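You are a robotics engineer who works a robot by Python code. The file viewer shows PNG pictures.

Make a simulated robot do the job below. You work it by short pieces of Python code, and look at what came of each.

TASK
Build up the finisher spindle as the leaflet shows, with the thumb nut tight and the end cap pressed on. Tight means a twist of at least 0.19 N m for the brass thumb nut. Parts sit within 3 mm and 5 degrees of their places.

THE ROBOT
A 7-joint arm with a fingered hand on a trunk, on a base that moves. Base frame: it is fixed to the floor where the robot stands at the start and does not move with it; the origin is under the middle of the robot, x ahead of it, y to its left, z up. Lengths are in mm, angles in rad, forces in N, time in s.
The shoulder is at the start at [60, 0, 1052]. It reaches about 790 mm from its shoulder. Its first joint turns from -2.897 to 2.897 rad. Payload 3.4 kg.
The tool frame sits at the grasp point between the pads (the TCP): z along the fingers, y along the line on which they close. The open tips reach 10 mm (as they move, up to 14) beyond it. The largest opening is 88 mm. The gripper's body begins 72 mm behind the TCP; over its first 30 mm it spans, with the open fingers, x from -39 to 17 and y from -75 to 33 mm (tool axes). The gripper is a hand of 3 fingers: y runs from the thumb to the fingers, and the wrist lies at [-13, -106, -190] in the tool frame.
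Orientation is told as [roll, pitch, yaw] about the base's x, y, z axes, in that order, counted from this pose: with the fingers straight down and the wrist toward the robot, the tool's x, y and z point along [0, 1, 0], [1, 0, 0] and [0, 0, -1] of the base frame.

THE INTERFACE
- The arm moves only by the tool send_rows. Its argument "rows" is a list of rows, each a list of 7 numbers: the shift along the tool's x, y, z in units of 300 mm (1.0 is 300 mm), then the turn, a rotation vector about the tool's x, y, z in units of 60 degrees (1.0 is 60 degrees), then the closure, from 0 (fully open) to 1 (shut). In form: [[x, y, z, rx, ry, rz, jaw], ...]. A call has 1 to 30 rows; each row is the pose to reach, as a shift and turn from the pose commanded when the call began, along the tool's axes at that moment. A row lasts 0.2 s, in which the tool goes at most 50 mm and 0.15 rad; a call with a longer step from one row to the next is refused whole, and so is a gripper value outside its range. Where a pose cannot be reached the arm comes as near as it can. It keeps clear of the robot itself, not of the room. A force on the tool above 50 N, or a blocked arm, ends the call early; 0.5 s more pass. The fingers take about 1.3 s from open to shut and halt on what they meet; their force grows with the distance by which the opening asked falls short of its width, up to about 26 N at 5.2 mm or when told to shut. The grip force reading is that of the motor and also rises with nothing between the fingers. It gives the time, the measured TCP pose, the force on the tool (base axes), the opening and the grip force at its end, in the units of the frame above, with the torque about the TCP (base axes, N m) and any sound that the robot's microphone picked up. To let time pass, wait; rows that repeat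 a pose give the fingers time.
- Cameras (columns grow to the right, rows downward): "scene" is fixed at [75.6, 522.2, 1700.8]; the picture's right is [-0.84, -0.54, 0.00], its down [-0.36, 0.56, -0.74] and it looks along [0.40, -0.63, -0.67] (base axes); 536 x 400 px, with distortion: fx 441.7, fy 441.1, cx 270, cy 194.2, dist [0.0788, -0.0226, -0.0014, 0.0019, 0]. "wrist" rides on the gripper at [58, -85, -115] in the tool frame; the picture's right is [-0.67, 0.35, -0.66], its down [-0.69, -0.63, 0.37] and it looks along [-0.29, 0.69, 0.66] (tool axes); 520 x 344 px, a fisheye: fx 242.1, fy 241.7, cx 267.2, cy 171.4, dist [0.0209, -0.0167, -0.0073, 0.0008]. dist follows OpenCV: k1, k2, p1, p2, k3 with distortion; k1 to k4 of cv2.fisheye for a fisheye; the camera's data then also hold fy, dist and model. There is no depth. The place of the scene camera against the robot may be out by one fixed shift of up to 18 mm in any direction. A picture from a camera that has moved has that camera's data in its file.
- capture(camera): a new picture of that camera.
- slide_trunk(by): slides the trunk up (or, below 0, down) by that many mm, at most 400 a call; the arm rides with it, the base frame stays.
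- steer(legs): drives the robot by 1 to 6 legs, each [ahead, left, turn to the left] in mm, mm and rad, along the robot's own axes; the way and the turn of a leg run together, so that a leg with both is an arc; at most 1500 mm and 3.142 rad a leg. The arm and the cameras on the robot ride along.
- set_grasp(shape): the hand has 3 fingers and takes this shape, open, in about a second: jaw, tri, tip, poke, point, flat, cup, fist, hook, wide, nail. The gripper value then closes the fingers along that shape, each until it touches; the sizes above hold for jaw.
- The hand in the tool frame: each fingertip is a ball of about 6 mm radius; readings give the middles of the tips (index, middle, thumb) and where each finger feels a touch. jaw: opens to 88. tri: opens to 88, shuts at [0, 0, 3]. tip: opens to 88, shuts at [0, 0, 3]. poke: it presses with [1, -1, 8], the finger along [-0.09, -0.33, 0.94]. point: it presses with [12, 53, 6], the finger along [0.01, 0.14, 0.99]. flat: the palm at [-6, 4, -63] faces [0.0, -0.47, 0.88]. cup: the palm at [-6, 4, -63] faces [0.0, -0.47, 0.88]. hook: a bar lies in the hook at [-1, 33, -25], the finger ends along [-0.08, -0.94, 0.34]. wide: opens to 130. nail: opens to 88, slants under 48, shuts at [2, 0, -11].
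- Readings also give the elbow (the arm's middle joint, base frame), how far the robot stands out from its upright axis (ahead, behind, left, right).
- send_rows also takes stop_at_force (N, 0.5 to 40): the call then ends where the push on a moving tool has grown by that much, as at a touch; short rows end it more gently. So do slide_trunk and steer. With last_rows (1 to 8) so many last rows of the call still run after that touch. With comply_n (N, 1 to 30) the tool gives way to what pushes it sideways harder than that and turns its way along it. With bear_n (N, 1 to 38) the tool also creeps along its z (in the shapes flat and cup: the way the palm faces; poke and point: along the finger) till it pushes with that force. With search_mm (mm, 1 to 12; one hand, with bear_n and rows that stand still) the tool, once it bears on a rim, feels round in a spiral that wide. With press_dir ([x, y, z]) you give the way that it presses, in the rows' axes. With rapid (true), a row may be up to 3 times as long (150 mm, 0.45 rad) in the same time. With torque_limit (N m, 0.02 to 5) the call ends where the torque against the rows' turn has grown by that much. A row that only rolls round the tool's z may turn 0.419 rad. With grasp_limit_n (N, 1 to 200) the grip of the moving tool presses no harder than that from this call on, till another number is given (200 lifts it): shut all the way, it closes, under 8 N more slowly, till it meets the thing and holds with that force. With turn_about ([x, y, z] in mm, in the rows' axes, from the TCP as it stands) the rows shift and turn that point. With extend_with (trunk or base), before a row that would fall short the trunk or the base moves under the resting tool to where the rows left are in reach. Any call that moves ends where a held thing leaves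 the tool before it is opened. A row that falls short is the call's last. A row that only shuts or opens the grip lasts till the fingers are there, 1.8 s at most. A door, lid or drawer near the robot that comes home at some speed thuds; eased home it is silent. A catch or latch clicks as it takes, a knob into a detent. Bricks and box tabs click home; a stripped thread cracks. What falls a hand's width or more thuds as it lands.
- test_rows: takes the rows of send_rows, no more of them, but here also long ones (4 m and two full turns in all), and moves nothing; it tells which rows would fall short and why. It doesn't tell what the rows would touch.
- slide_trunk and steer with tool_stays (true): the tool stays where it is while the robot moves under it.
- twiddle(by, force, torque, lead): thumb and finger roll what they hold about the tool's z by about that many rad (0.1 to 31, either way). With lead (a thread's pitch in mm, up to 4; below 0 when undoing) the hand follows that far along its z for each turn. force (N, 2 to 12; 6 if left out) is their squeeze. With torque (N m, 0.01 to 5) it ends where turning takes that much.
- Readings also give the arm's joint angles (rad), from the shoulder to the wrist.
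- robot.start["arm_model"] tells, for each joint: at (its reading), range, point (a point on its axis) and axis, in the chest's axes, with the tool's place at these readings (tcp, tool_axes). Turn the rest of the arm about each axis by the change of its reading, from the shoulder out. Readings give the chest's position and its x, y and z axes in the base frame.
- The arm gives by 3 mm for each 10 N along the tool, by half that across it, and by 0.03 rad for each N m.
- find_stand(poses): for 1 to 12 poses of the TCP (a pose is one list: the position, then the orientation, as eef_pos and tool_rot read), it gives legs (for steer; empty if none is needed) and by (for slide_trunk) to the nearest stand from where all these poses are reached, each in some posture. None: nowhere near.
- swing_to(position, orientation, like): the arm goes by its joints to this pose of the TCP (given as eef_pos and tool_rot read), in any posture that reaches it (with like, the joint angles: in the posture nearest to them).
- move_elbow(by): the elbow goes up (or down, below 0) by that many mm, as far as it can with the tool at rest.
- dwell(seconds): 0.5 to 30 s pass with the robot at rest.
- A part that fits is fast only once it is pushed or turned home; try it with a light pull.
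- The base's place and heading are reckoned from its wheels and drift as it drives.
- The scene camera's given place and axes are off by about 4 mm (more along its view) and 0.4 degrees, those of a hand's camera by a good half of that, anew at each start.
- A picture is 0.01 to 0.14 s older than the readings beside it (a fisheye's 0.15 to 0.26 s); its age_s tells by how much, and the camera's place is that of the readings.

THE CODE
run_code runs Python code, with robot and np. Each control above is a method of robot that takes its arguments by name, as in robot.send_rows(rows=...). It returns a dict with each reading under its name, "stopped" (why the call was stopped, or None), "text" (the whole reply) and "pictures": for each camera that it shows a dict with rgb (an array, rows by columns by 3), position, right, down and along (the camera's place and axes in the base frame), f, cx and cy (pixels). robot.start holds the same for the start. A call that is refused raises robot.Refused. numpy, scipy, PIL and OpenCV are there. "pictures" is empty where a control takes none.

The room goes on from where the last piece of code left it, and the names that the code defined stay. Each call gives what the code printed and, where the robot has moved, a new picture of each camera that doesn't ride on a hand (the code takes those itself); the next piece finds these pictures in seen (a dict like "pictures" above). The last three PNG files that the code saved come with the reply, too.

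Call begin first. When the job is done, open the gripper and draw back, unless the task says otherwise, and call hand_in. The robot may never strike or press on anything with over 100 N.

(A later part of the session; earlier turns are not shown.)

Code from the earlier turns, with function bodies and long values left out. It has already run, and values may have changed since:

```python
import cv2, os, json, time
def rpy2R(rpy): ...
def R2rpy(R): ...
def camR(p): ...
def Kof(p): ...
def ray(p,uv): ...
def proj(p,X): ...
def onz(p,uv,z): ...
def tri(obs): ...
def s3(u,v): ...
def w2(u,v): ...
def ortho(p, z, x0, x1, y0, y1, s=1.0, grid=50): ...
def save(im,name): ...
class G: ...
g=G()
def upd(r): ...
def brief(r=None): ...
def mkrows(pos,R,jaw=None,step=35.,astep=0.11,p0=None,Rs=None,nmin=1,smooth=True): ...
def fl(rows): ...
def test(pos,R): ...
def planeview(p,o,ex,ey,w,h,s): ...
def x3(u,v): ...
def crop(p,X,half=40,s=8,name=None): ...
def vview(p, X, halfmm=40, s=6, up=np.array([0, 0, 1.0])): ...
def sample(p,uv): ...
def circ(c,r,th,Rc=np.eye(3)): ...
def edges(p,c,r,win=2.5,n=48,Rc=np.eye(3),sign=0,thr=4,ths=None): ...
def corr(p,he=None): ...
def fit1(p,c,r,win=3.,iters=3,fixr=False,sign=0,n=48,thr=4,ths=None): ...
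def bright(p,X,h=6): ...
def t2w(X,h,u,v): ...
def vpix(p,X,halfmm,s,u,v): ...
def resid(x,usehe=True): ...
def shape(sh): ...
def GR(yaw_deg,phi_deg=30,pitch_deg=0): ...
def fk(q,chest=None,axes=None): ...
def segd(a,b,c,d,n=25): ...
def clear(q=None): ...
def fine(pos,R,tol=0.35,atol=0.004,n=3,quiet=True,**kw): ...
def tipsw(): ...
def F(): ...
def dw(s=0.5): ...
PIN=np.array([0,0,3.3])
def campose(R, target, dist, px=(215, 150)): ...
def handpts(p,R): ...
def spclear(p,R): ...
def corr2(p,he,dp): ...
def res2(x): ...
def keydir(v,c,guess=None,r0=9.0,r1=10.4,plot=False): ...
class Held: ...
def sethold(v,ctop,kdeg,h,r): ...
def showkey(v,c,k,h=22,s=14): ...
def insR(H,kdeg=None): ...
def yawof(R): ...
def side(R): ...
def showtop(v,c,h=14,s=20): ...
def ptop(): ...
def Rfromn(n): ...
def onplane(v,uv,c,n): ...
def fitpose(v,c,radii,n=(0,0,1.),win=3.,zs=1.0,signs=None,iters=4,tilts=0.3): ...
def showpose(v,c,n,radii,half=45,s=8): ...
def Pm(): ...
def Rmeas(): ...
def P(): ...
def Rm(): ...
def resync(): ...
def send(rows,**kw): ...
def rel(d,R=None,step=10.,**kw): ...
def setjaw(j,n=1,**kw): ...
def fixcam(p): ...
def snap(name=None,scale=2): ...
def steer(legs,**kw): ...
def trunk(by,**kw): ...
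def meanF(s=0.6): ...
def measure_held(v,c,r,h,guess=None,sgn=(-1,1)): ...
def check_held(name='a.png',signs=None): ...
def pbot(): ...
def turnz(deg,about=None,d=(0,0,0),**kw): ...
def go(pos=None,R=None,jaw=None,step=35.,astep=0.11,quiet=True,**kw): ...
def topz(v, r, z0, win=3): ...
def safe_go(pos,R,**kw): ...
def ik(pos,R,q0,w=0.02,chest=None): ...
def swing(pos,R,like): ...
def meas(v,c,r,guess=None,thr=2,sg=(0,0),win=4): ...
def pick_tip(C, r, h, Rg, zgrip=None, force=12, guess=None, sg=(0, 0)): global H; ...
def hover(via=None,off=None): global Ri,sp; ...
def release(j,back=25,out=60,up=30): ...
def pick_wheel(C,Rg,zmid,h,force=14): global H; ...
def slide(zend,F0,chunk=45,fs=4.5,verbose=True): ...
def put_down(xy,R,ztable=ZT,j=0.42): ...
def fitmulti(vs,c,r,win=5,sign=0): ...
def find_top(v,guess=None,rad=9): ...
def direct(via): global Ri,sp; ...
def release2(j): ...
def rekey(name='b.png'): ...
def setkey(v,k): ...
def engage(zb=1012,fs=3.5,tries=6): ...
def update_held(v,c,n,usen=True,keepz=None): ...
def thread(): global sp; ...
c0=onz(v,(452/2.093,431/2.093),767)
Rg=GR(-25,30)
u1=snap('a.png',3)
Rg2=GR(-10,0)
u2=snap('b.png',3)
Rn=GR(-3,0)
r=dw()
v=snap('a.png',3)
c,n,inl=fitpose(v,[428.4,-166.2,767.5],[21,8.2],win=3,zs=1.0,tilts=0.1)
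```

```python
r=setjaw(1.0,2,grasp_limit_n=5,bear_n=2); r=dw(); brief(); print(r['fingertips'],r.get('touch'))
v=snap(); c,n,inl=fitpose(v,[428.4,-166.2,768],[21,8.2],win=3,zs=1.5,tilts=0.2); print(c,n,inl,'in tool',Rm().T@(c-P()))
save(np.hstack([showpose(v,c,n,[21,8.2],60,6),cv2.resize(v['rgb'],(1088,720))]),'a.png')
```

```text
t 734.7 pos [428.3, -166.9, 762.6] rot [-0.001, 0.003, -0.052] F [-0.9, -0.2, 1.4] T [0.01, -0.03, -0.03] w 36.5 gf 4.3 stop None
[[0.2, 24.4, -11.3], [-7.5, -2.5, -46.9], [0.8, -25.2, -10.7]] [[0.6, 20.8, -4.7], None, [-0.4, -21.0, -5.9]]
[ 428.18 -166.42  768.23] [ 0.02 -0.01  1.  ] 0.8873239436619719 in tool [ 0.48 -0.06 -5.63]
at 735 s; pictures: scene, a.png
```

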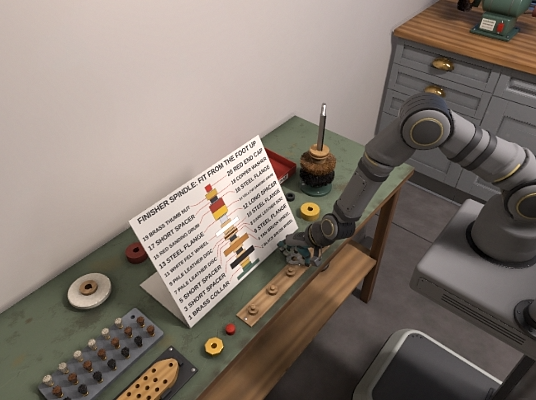

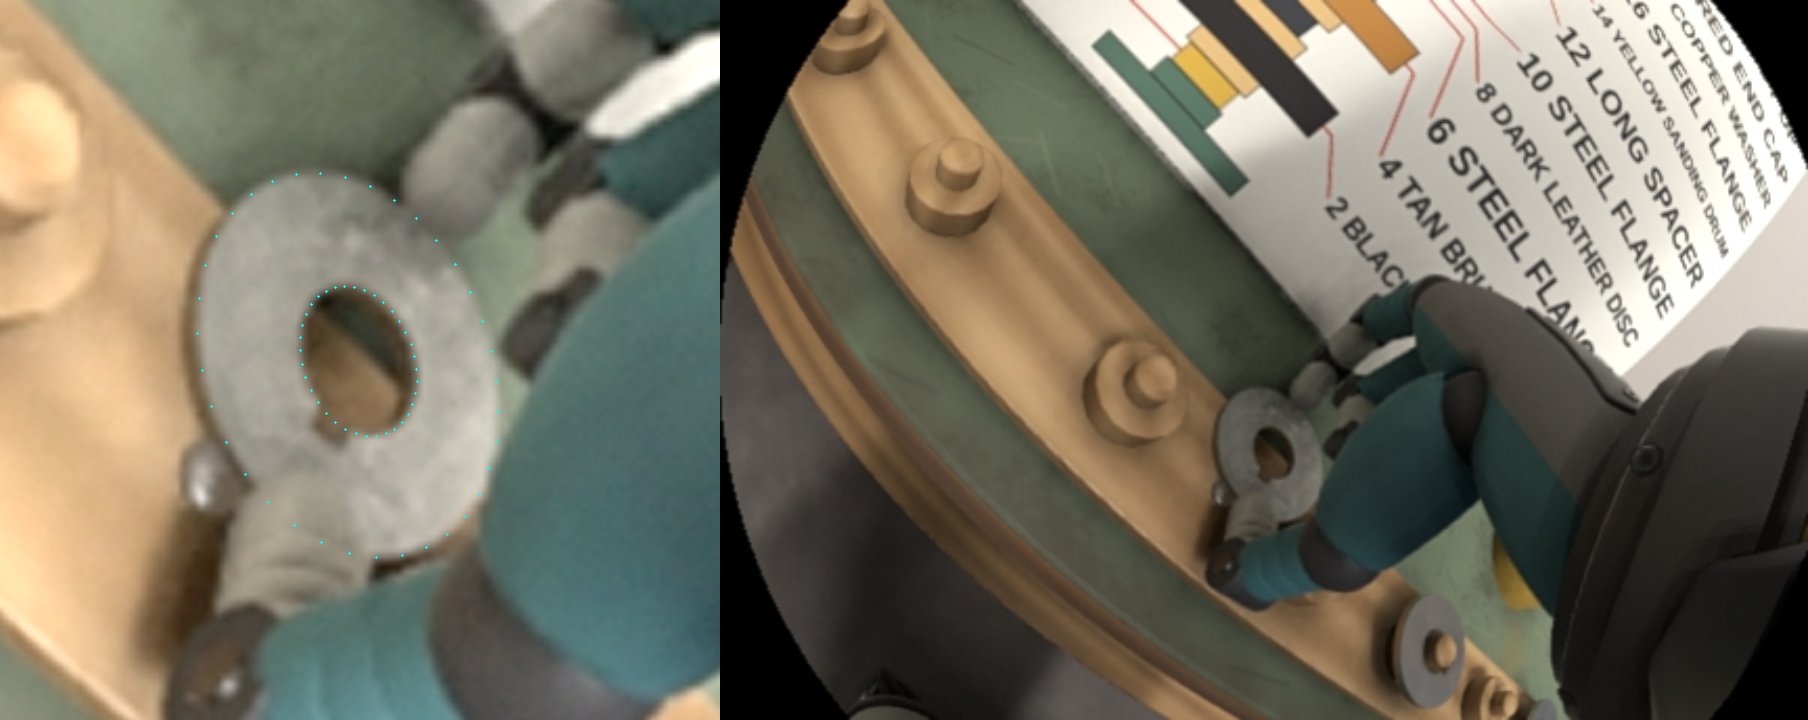

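```python
H=sethold(v,c,180,2,21)
rel([0,0,24],step=8); r=dw(); print(r['width'],r.get('touch')); v,c,n=check_held('a.png')
assert r['width']>33
update_held(v,c,n,False,keepz=False)
PEG4=np.array([405.1,-191.6])
go(np.r_[PEG4,791]-Rn@H.top,Rn,step=10); dw()
r=go(np.r_[PEG4,775]-Rn@H.top,Rn,step=1.2,stop_at_force=2.0); r=dw(); brief(); print(ptop(),r.get('touch')); v,c,n=check_held('b.png')
```

```text
held top [ 0.48 -0.06 -5.63] up [-0. -0. -1.] key [-0.05 -1.    0.  ]
36.2 [[0.7, 20.0, -5.0], None, [-2.3, -20.8, -5.3]]
shift [-0.34  0.4   0.1 ] tilt deg [0.38 3.5 ] was [-0.  0.] inl 0.71
  [stop] [406.2, -191.4, 772.5] [-0.5, -0.3, -1.4] stopped in row 13: the force on the tool changed by as much as was asked; t
t 741.9 pos [405.7, -191.3, 772.3] rot [-0.001, -0.002, -0.05] F [-0.4, -0.4, 1.1] T [0.01, 0.0, 0.0] w 36.1 gf 5.3 stop None
[ 405.2  -191.43  778.24] [[0.7, 21.1, -4.4], None, [-2.0, -21.0, -4.8]]
shift [ 0.45 -0.22 -0.21] tilt deg [1.56 2.7 ] was [-0.32 -0.11] inl 0.74
at 742 s; pictures: scene, a.png, b.png
```

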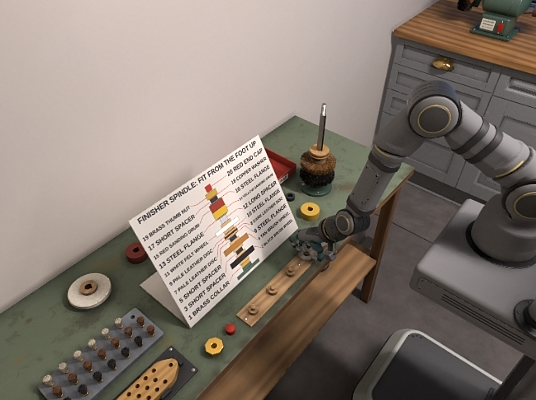

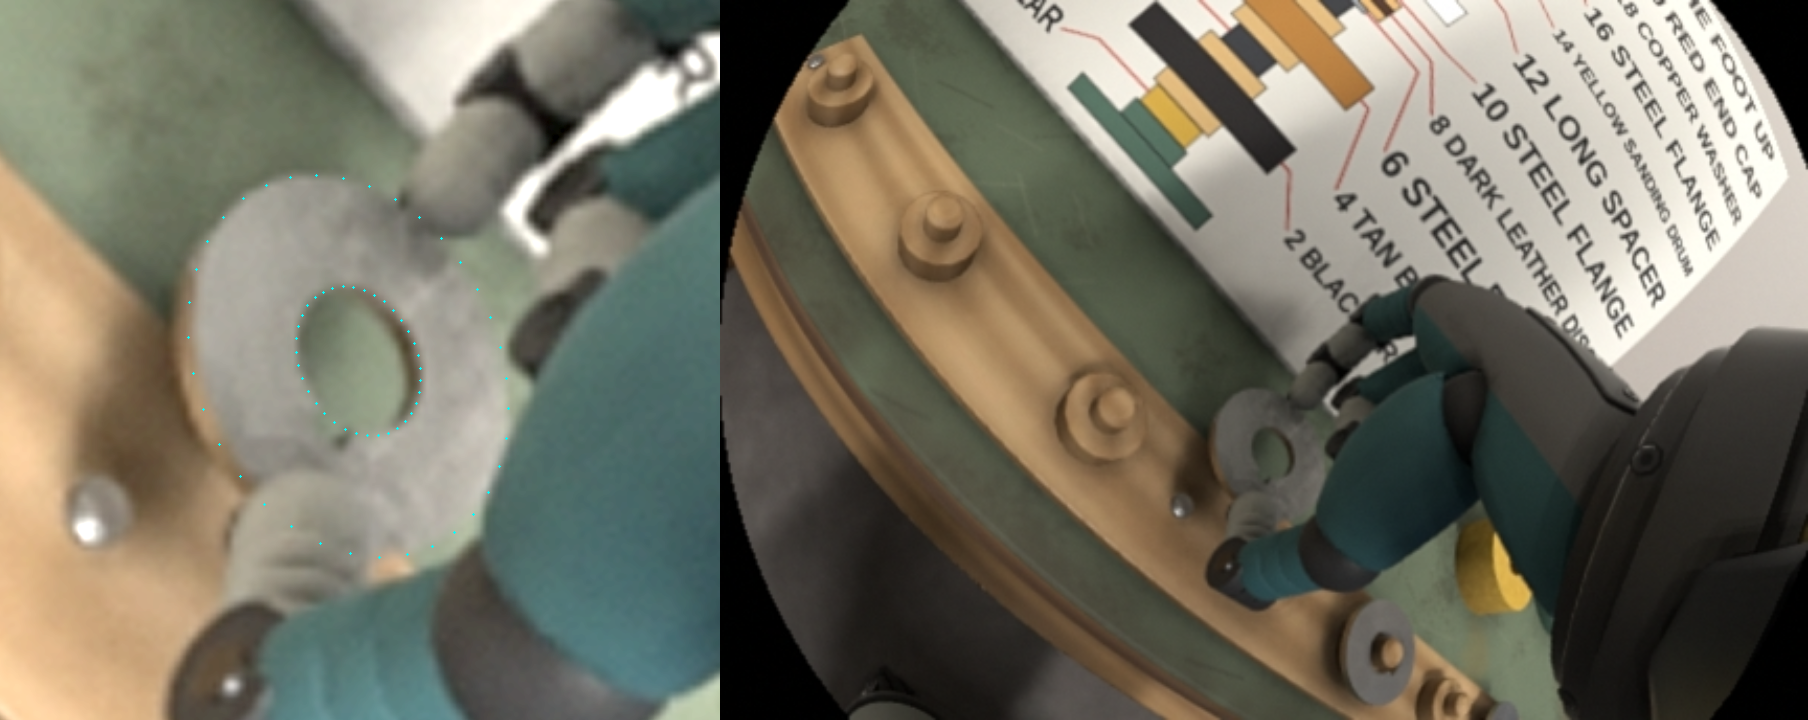

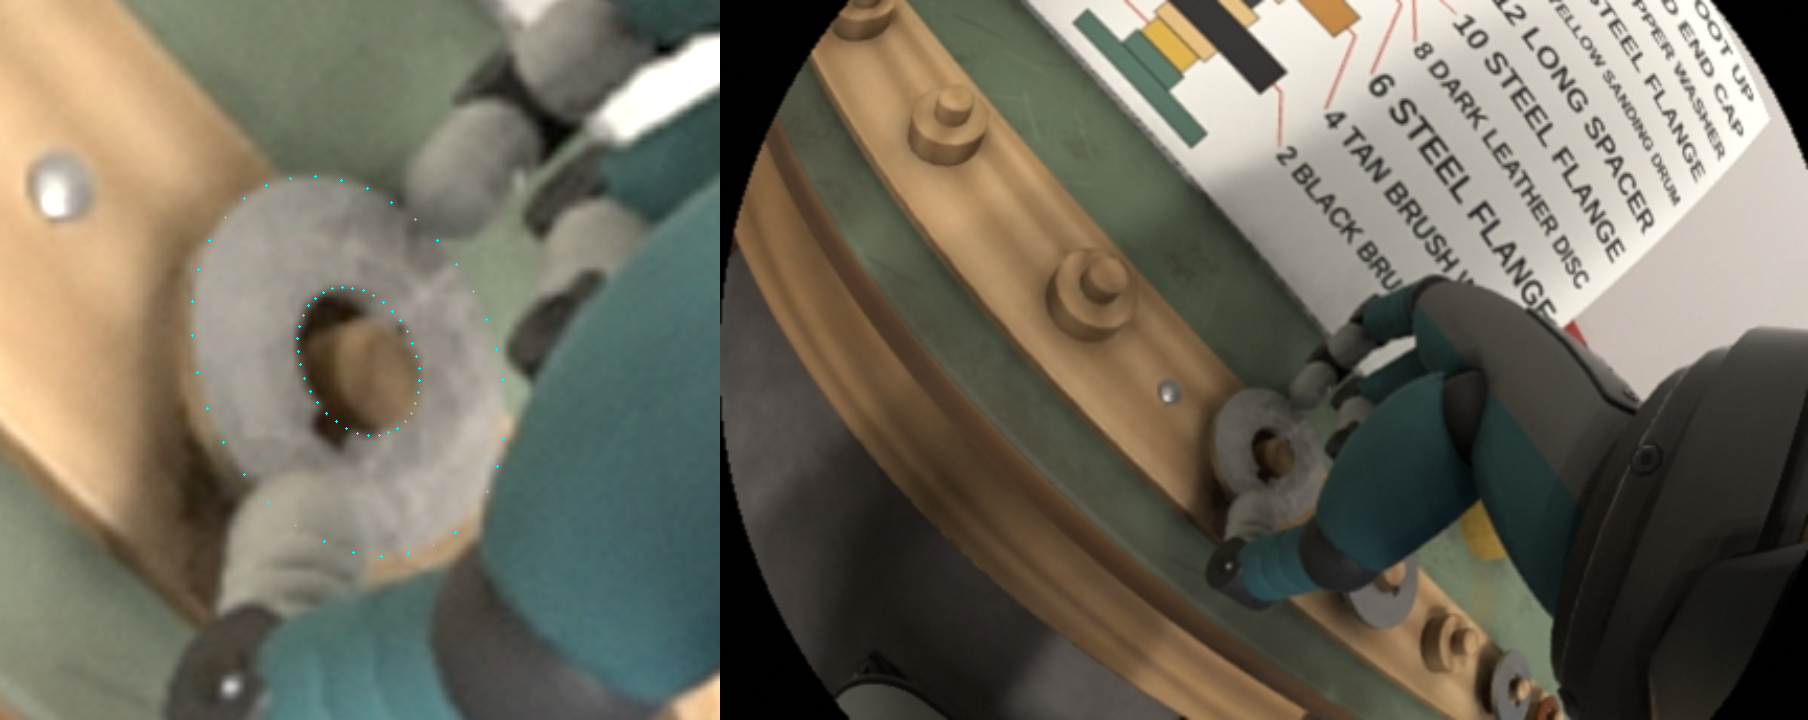

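```python
setjaw(0.38,3); print(g.last['width'],g.last.get('touch')); rel([0,0,30],step=8); shape('tip'); setjaw(0.33,2)
def zfromr(v,C,r,win=3):
    C=np.array(C,float)
    for it in range(3):
        o=fit1(v,C,r,win if it==0 else 1.2,n=96); zc=v['position'][2]; z=zc-(zc-C[2])*r/o[1]
        d=o[0]-v['position']; C=v['position']+d*(z-zc)/d[2]
    return C,o[3]
def pick_thin(C,r,h,Rg,dtop=-0.6,force=9,guess=None,lift=True):
    global H
    C=np.array(C,float)
    safe_go(C+[0,0,22]-side(Rg)*14-Rg@PIN,Rg,step=20); dw()
    v=snap(); C1,q=zfromr(v,fit1(v,C,r,4,fixr=True)[0],r); print('  far',C1,round(q,2))
    go(C1+[0,0,6]-side(Rg)*4-Rg@PIN,Rg,step=6,stop_at_force=4); dw()
    v=snap(); C2,q=zfromr(v,C1,r); print('  near',C2,round(q,2),keydir(v,C2,guess))
    Cm=C2.copy(); Cm[2]=(C1[2]+2*C2[2])/3
    go(Cm-[0,0,dtop]-Rg@PIN,Rg,step=3,stop_at_force=3); dw()
    v=snap(); C3,q=zfromr(v,Cm,r); o=fit1(v,Cm,r,2,fixr=True); d=o[0]-(P()+Rm()@PIN); print('  at',C3,round(q,2),'off',d,'reading-est',Pm()-P())
    k=keydir(v,o[0],guess)[0]
    d[2]=0
    if np.linalg.norm(d)>0.6: rel(d)
    setjaw(1.0,2,grasp_limit_n=force); r_=dw(); brief(); print('  ',r_['fingertips'],r_.get('touch'))
    v=snap(); c,n,inl=fitpose(v,o[0],[r,8.2],zs=0.3); kd=keydir(v,c,k); print('  gripped',c,np.degrees(np.arcsin(n[:2])),round(inl,2),kd)
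    save(showkey(v,c,kd[0],r+5,600/(2*r+10)),'b.png')
    if r_['width']<2*r-9.5 or np.linalg.norm(n[:2])>0.15: raise RuntimeError('bad grip, not lifting')
    H=sethold(v,c,kd[0],h,r)
    rel([0,0,20],step=5); r_=dw(); print('  ',r_['width'],r_.get('touch'))
    return check_held('a.png')
Rg=GR(-5,30); safe_go([405,-200,815],Rg)
v,c,n=pick_thin([405.1,-191.6,777.8],21,2,Rg,guess=180)
```

```text
55.2 None
  far [ 405.32 -190.76  779.05] 0.99
  near [ 405.86 -190.64  778.73] 0.97 (np.float64(178.5), np.int64(25), 92)
  at [ 405.91 -190.83  778.19] 0.82 off [-0.56 -0.25 -0.62] reading-est [-0.38 -0.07  1.09]
t 756.1 pos [405.8, -192.1, 784.4] rot [0.527, 0.002, -0.087] F [2.0, -0.6, 5.7] T [0.01, 0.12, -0.01] w 31.4 gf 8.8 stop None
   [[-0.5, 18.9, 2.7], [-6.4, -2.8, -47.5], [1.2, -23.3, 2.4]] [[0.5, 16.0, 3.6], None, [-1.8, -22.9, 8.0]]
  gripped [ 400.73 -190.12  778.63] [-5.56  2.65] 0.74 (np.float64(-174.5), np.int64(33), 127)
Traceback (most recent call last):
  File "code82", line 30, in <module>
    v,c,n=pick_thin([405.1,-191.6,777.8],21,2,Rg,guess=180)
          ~~~~~~~~~^^^^^^^^^^^^^^^^^^^^^^^^^^^^^^^^^^^^^^^^
  File "code82", line 25, in pick_thin
    if r_['width']<2*r-9.5 or np.linalg.norm(n[:2])>0.15: raise RuntimeError('bad grip, not lifting')
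                                                          ^^^^^^^^^^^^^^^^^^^^^^^^^^^^^^^^^^^^^^^^^^^
RuntimeError: bad grip, not lifting
at 756 s; pictures: scene, b.png
```

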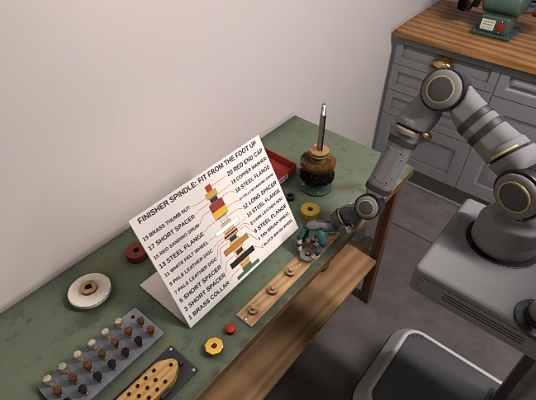

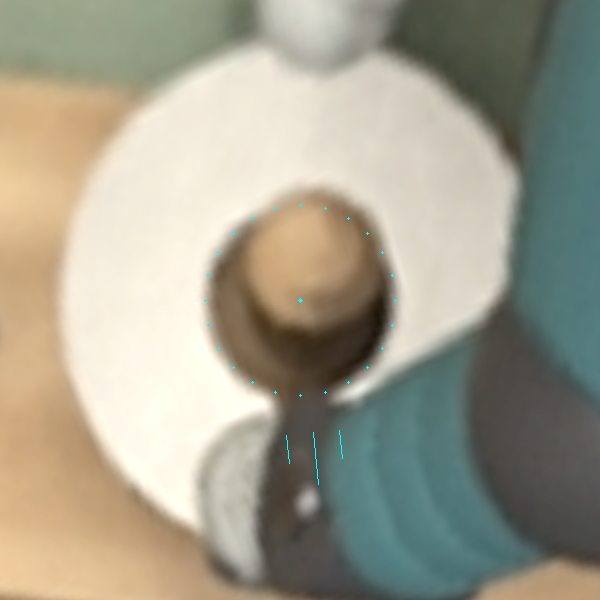

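```python
setjaw(0.33,3); r=dw(); brief(); print(r['fingertips'],r.get('touch'))
rel([0,0,15],step=8)
T=[]
for k in range(5):
    setjaw(0.33,2); r=setjaw(0.51,3); T.append(np.array(r['fingertips'])[[0,2]].ravel())
print(np.array(T),np.mean(T,0))
setjaw(0.33,2); v=snap('a.png')
```

```text
t 759.2 pos [406.4, -192.3, 785.5] rot [0.524, 0.002, -0.087] F [0.2, 0.5, 0.3] T [0.0, 0.01, 0.0] w 58.0 gf 0.1 stop None
[[-0.8, 34.1, 2.8], [-7.3, -3.0, -40.5], [0.7, -35.5, 2.1]] None
[[ -0.5  26.1   2.9  -0.3 -27.2   2.2]
 [  0.2  26.4   3.2   0.3 -28.4   2.3]
 [ -0.4  27.1   2.9  -0.1 -28.4   1.7]
 [ -0.3  27.9   2.6  -0.2 -27.9   3.2]
 [  0.1  27.1   2.6  -0.1 -28.1   2.4]] [ -0.18  26.92   2.84  -0.08 -28.     2.36]
at 773 s; pictures: scene, a.png
```

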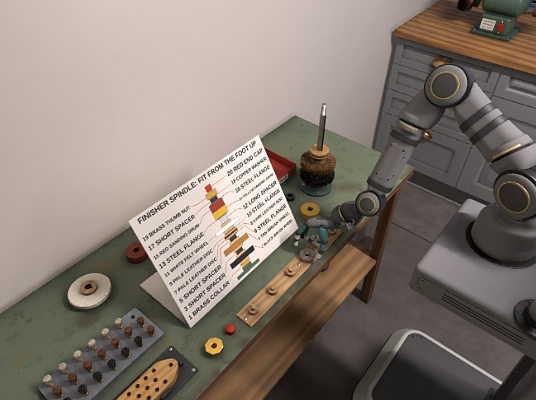

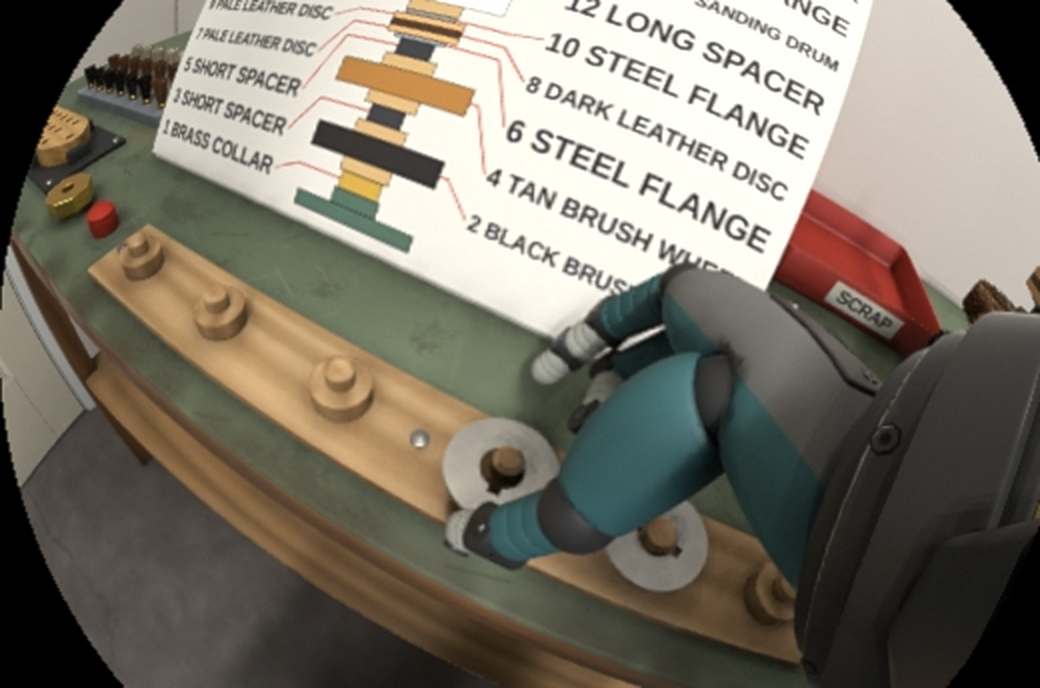

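```python
def pick_thin(C,r,h,Rg,above=10.0,force=9,guess=None,jopen=0.33):
    global H
    C=np.array(C,float)
    safe_go(C+[0,0,18]-side(Rg)*14-Rg@PIN,Rg,step=20); dw()
    v=snap(); o=fit1(v,C,r,4,fixr=True); o=fit1(v,o[0],r,1.2); C=o[0]; k=keydir(v,C,guess)[0]; print('  far',C,round(o[1],2),k)
    go(C+[0,0,3]-Rg@PIN,Rg,step=6,stop_at_force=4)
    r_=rel([0,0,-18],step=1.5,stop_at_force=2.5); zt=(P()+Rm()@PIN)[2]; print('  touch at pinch z',zt,r_.get('touch'))
    assert r_['stopped'] and abs(zt-767.8)<2.5
    rel([0,0,above+4],step=4); rel([0,0,-4],step=2); dw()
    zp=(P()+Rm()@PIN)[2]; C[2]=zt+(C[2]-767.8)
    v=snap(); o=fit1(v,C,r,2.5,fixr=True); o=fit1(v,o[0],r,1.2); d=o[0]-(P()+Rm()@PIN); print('  r',round(o[1],2),'off',d,'reading-est',Pm()-P())
    d[2]=0
    if np.linalg.norm(d)>0.6: rel(d)
    setjaw(1.0,2,grasp_limit_n=6); r_=dw(); brief(); print('  ',r_['fingertips'],r_.get('touch'))
    v=snap(); c,n,inl=fitpose(v,o[0],[r,8.2],zs=0.3); kd=keydir(v,c,k); print('  gripped',c,np.degrees(np.arcsin(n[:2])),round(inl,2),kd)
    save(showkey(v,c,kd[0],r+5,600/(2*r+10)),'b.png')
    tz=[t[2] for t in (r_.get('touch') or []) if t]
    if r_['width']<2*r-9.5 or np.linalg.norm(n[:2])>0.15 or len(tz)<2 or max(tz)>6 or min(tz)<0: raise RuntimeError('bad grip, not lifting')
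    H=sethold(v,c,kd[0],h,r)
    rel([0,0,20],step=5); r_=dw(); print('  ',r_['width'],r_['grasp_force'],r_.get('touch'))
    return check_held('a.png')
v,c,n=pick_thin([404.5,-191.3,777.5],21,2,Rg,guess=180)
```

```text
far [ 403.63 -191.06  777.5 ] 21.25 179.0
  [stop] [402.2, -192.8, 770.4] [0.8, -0.1, 1.2] stopped in row 11: the force on the tool changed by as much as was asked; t
  touch at pinch z 767.5468228369243 [None, None, [-4.4, -40.7, 9.1]]
  r 21.18 off [-0.12  0.44 -0.42] reading-est [ 0.1  -0.01  0.29]
t 783.4 pos [403.6, -193.0, 780.7] rot [0.529, -0.006, -0.086] F [0.7, -0.3, 0.4] T [-0.01, 0.04, 0.01] w 36.3 gf 6.2 stop None
   [[-0.3, 21.5, 2.6], [-7.1, -3.0, -47.2], [-0.2, -26.2, 2.2]] [[-0.4, 19.2, 3.9], None, [0.0, -23.3, 2.8]]
  gripped [ 402.62 -190.71  777.46] [-1.6  -0.51] 0.67 (np.float64(-179.5), np.int64(25), 100)
held top [ 0.28 -0.97  3.69] up [ 0.5   0.   -0.86] key [-0.08 -1.   -0.05]
   36.2 6.0 [[0.0, 19.2, 4.1], None, [0.1, -23.9, 2.7]]
shift [-0.18  0.4   0.26] tilt deg [-0.04 -0.33] was [-0.04 -0.04] inl 0.82
at 785 s; pictures: scene, b.png, a.png
```

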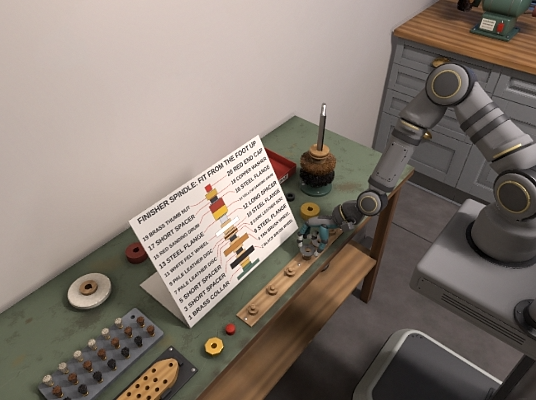

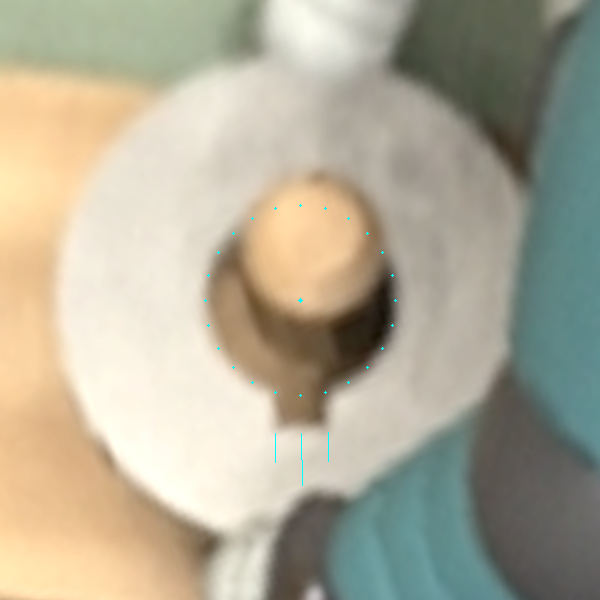

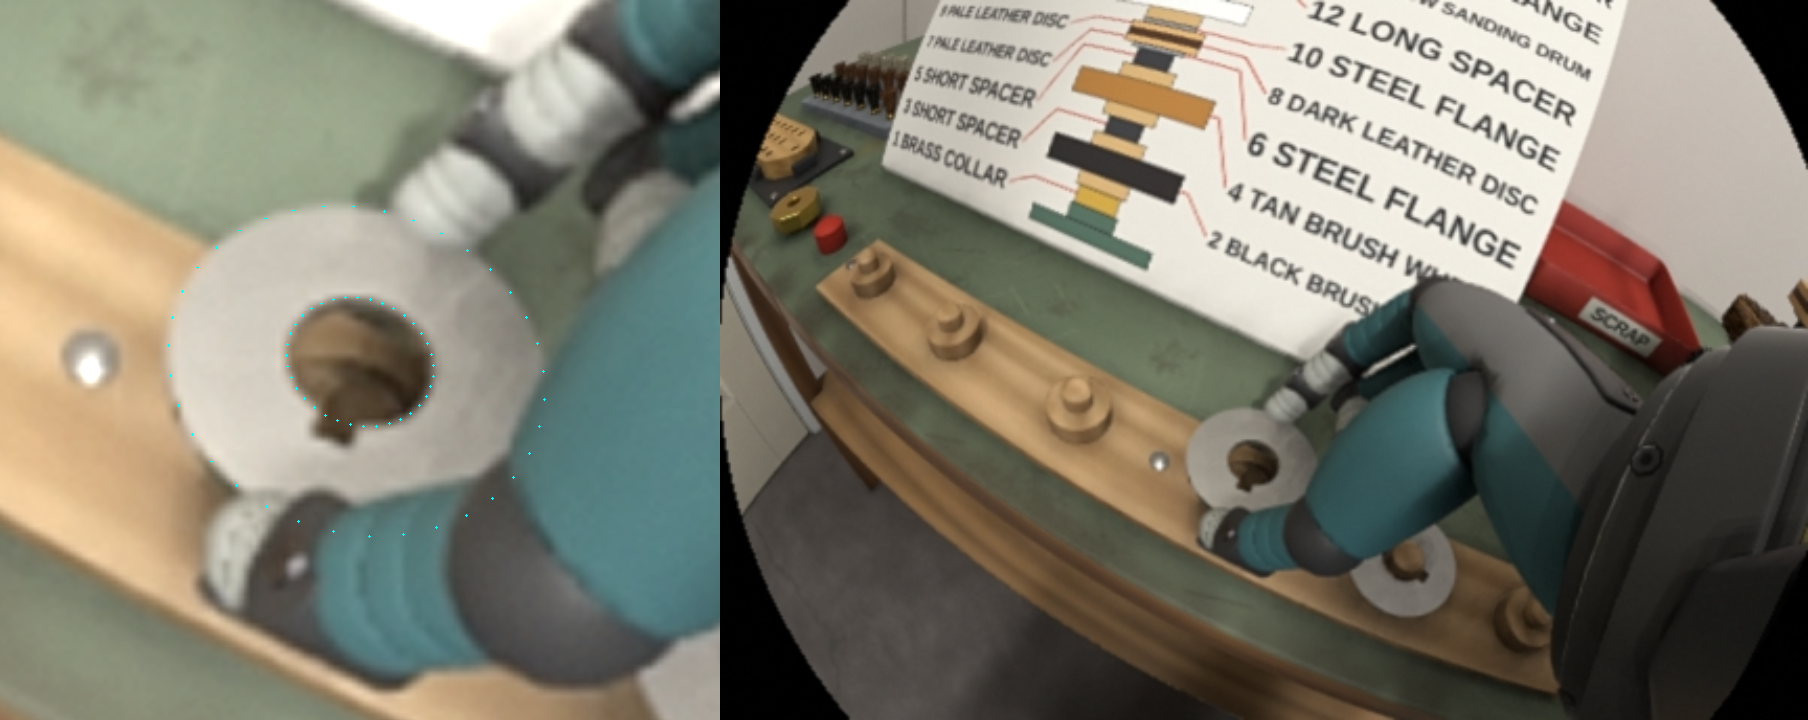

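```python
update_held(v,c,n,False)
safe_go([405,-230,860],Rg)
v,c,n=direct([[415,-350,950],[440,-470,1095]]); update_held(v,c,n,False)
if thread() and engage(1016,fs=2.8):
    t=test(P()+[0,0,-112],Rm()); assert t.startswith('every'),t
    print(slide(914.5,np.array([0,0,-0.2]),fs=3.0)); print(ptop(),clear(),g.last['touch']); vs=snap('c.png')
```

```text
insert yaw -12.8
[1.169, 0.913, 1.274, 1.438, -0.452, 0.691, 0.173]
shift [-0.73  0.82  1.18] tilt deg [0.66 1.31] was [0.   0.14] inl 0.78
on thread: part moved [-0.01  0.06  0.01] inl 0.79 spindle-part [ 0.26 -0.06] 1.0 key [172.0, 30.0, 40.0]
engage [ 0.4 -0.1 -0.4] [ 527.63 -469.08 1016.06]
 z 973.1 F [ 0.7 -0.3 -0.1] w 34.7 
 z 928.6 F [ 1.  -0.6  0.2] w 34.7 
 z 914.6 F [ 0.1 -0.1  0.5] w 34.7 
end
[ 527.48 -468.85  914.63] {'fore': 151, 'wr': 102, 'elbow': array([ 113., -553., 1193.]), 'wrist': array([ 402., -553., 1075.])} [[0.0, 19.3, 4.7], None, [-0.7, -23.0, 2.6]]
at 811 s; pictures: scene, a.png, b.png, c.png
```

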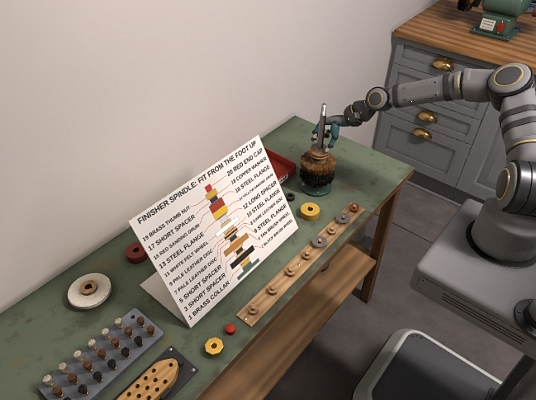

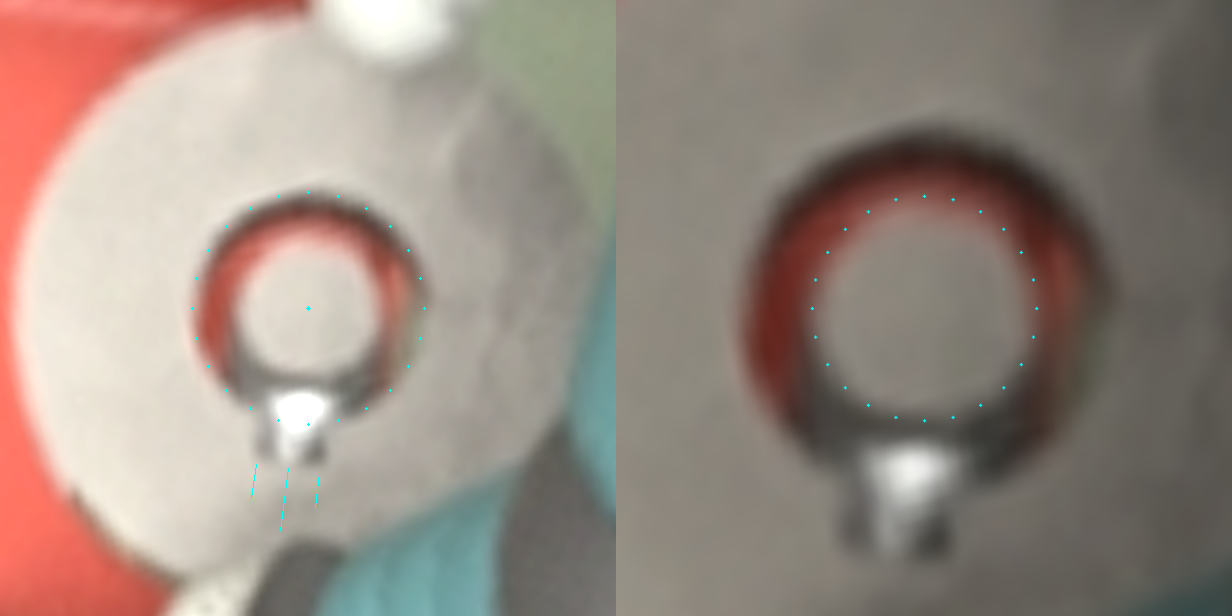

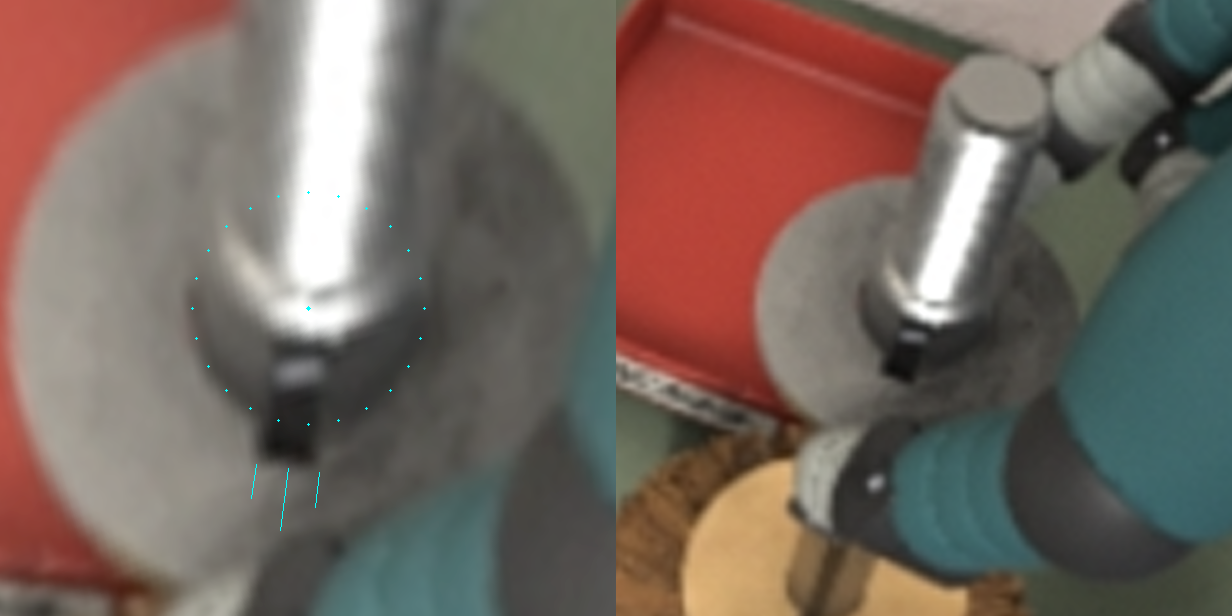

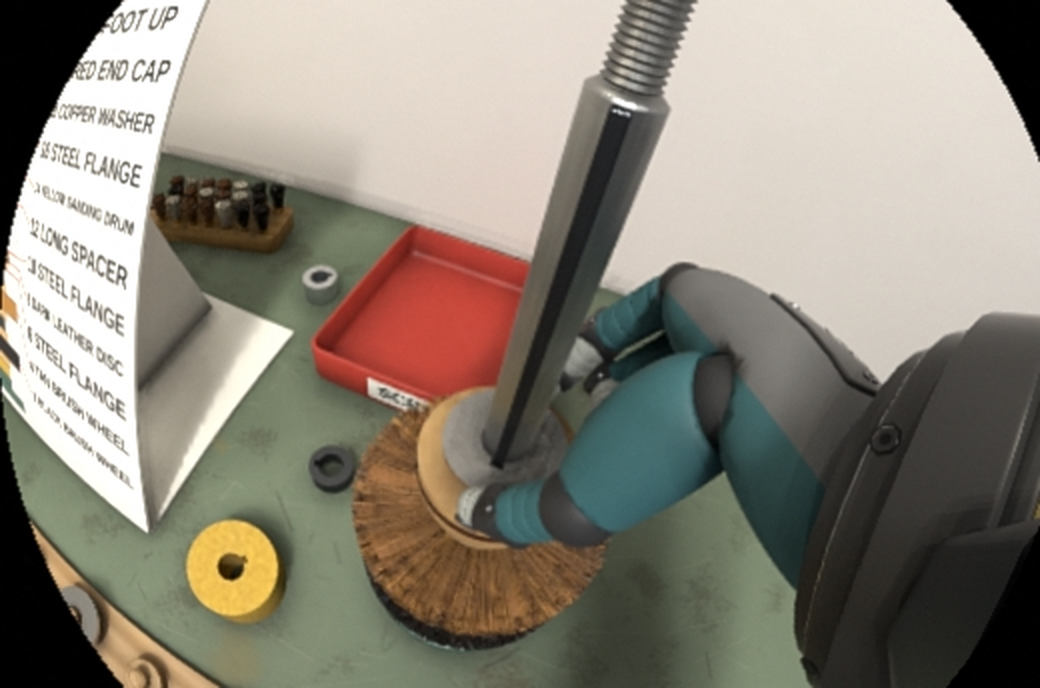

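```python
g.stack.append(('flange',907.7))
v=release2(0.33); print(topz(v,21,908))
safe_go([400,-380,1100],GR(-10,20)); safe_go([330,-200,1120],GR(70,0)); dw(); v=snap('a.png'); print(g.last['joint angles'])
safe_go([280,-150,1120],GR(100,0)); dw(); v2=snap('b.png'); print(g.last['joint angles'])
```

```text
open 62.8 None
(array([ 524.99, -468.84,  911.76]), np.float64(0.7313432835820896))
[1.23, 0.885, 1.962, 2.012, -0.497, 0.981, -0.511]
[0.962, 0.99, 1.95, 1.957, -0.45, 1.175, -0.798]
at 825 s; pictures: scene, c.png, a.png, b.png
```

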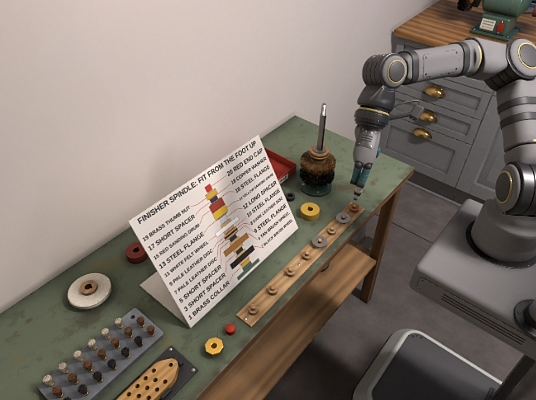

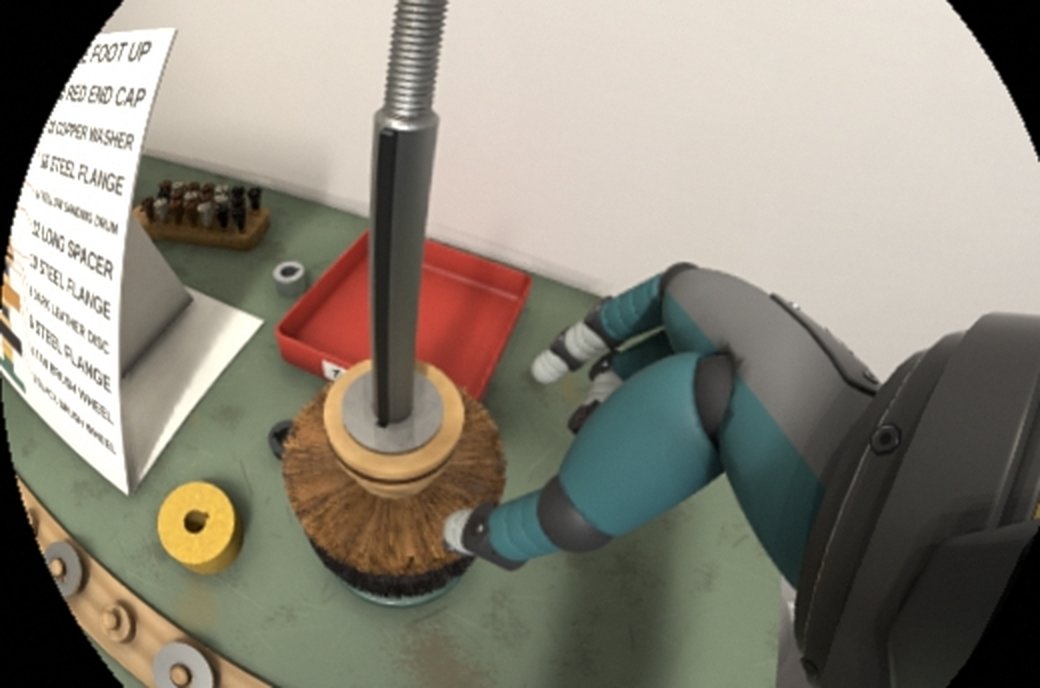

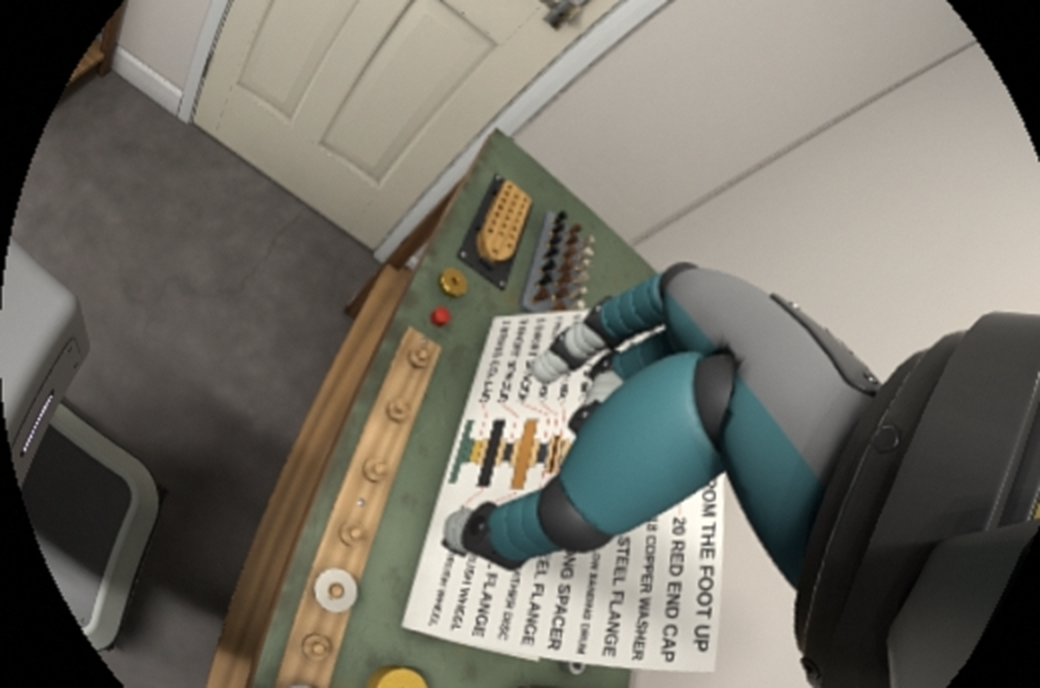

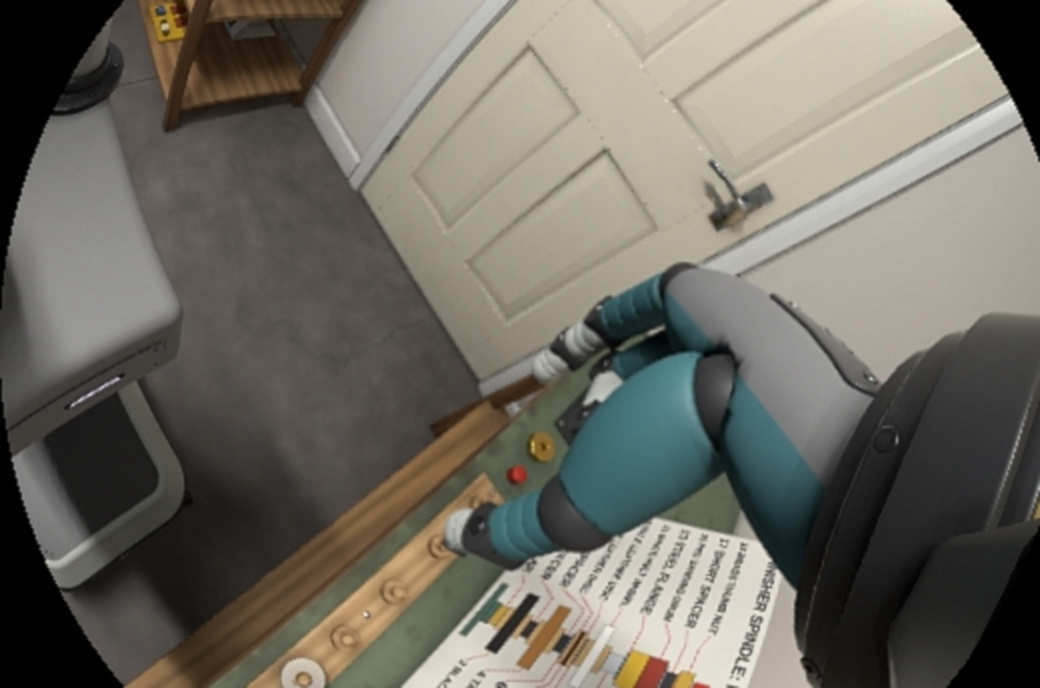

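```python
print('door',onz(v2,w2(480,385),0),onz(v2,w2(360,190),0),'leg',onz(v2,w2(432,432),0))
safe_go([330,-230,1120],GR(20,15)); safe_go([340,-380,1120],GR(-50,25))
steer([[0,708,0],[125,0,0]]); brief()
dw(); v=snap('a.png'); print(g.last['joint angles'])
save(ortho(v,780,500,960,-50,450,2,50),'b.png')
```

```text
door [492.43 780.26   0.  ] [-299.62  886.1     0.  ] leg [486.02 517.15   0.  ]
base [144.6, 368.0, -0.105] None
t 836.4 pos [544.6, 316.1, 1117.7] rot [0.433, 0.0, -0.862] F [-0.1, 0.6, 0.2] T [-0.01, -0.01, 0.0] w 62.8 gf 0.1 stop None
[2.257, 0.707, 2.484, 2.421, -1.072, 0.827, 1.684]
at 837 s; pictures: scene, a.png, b.png
```

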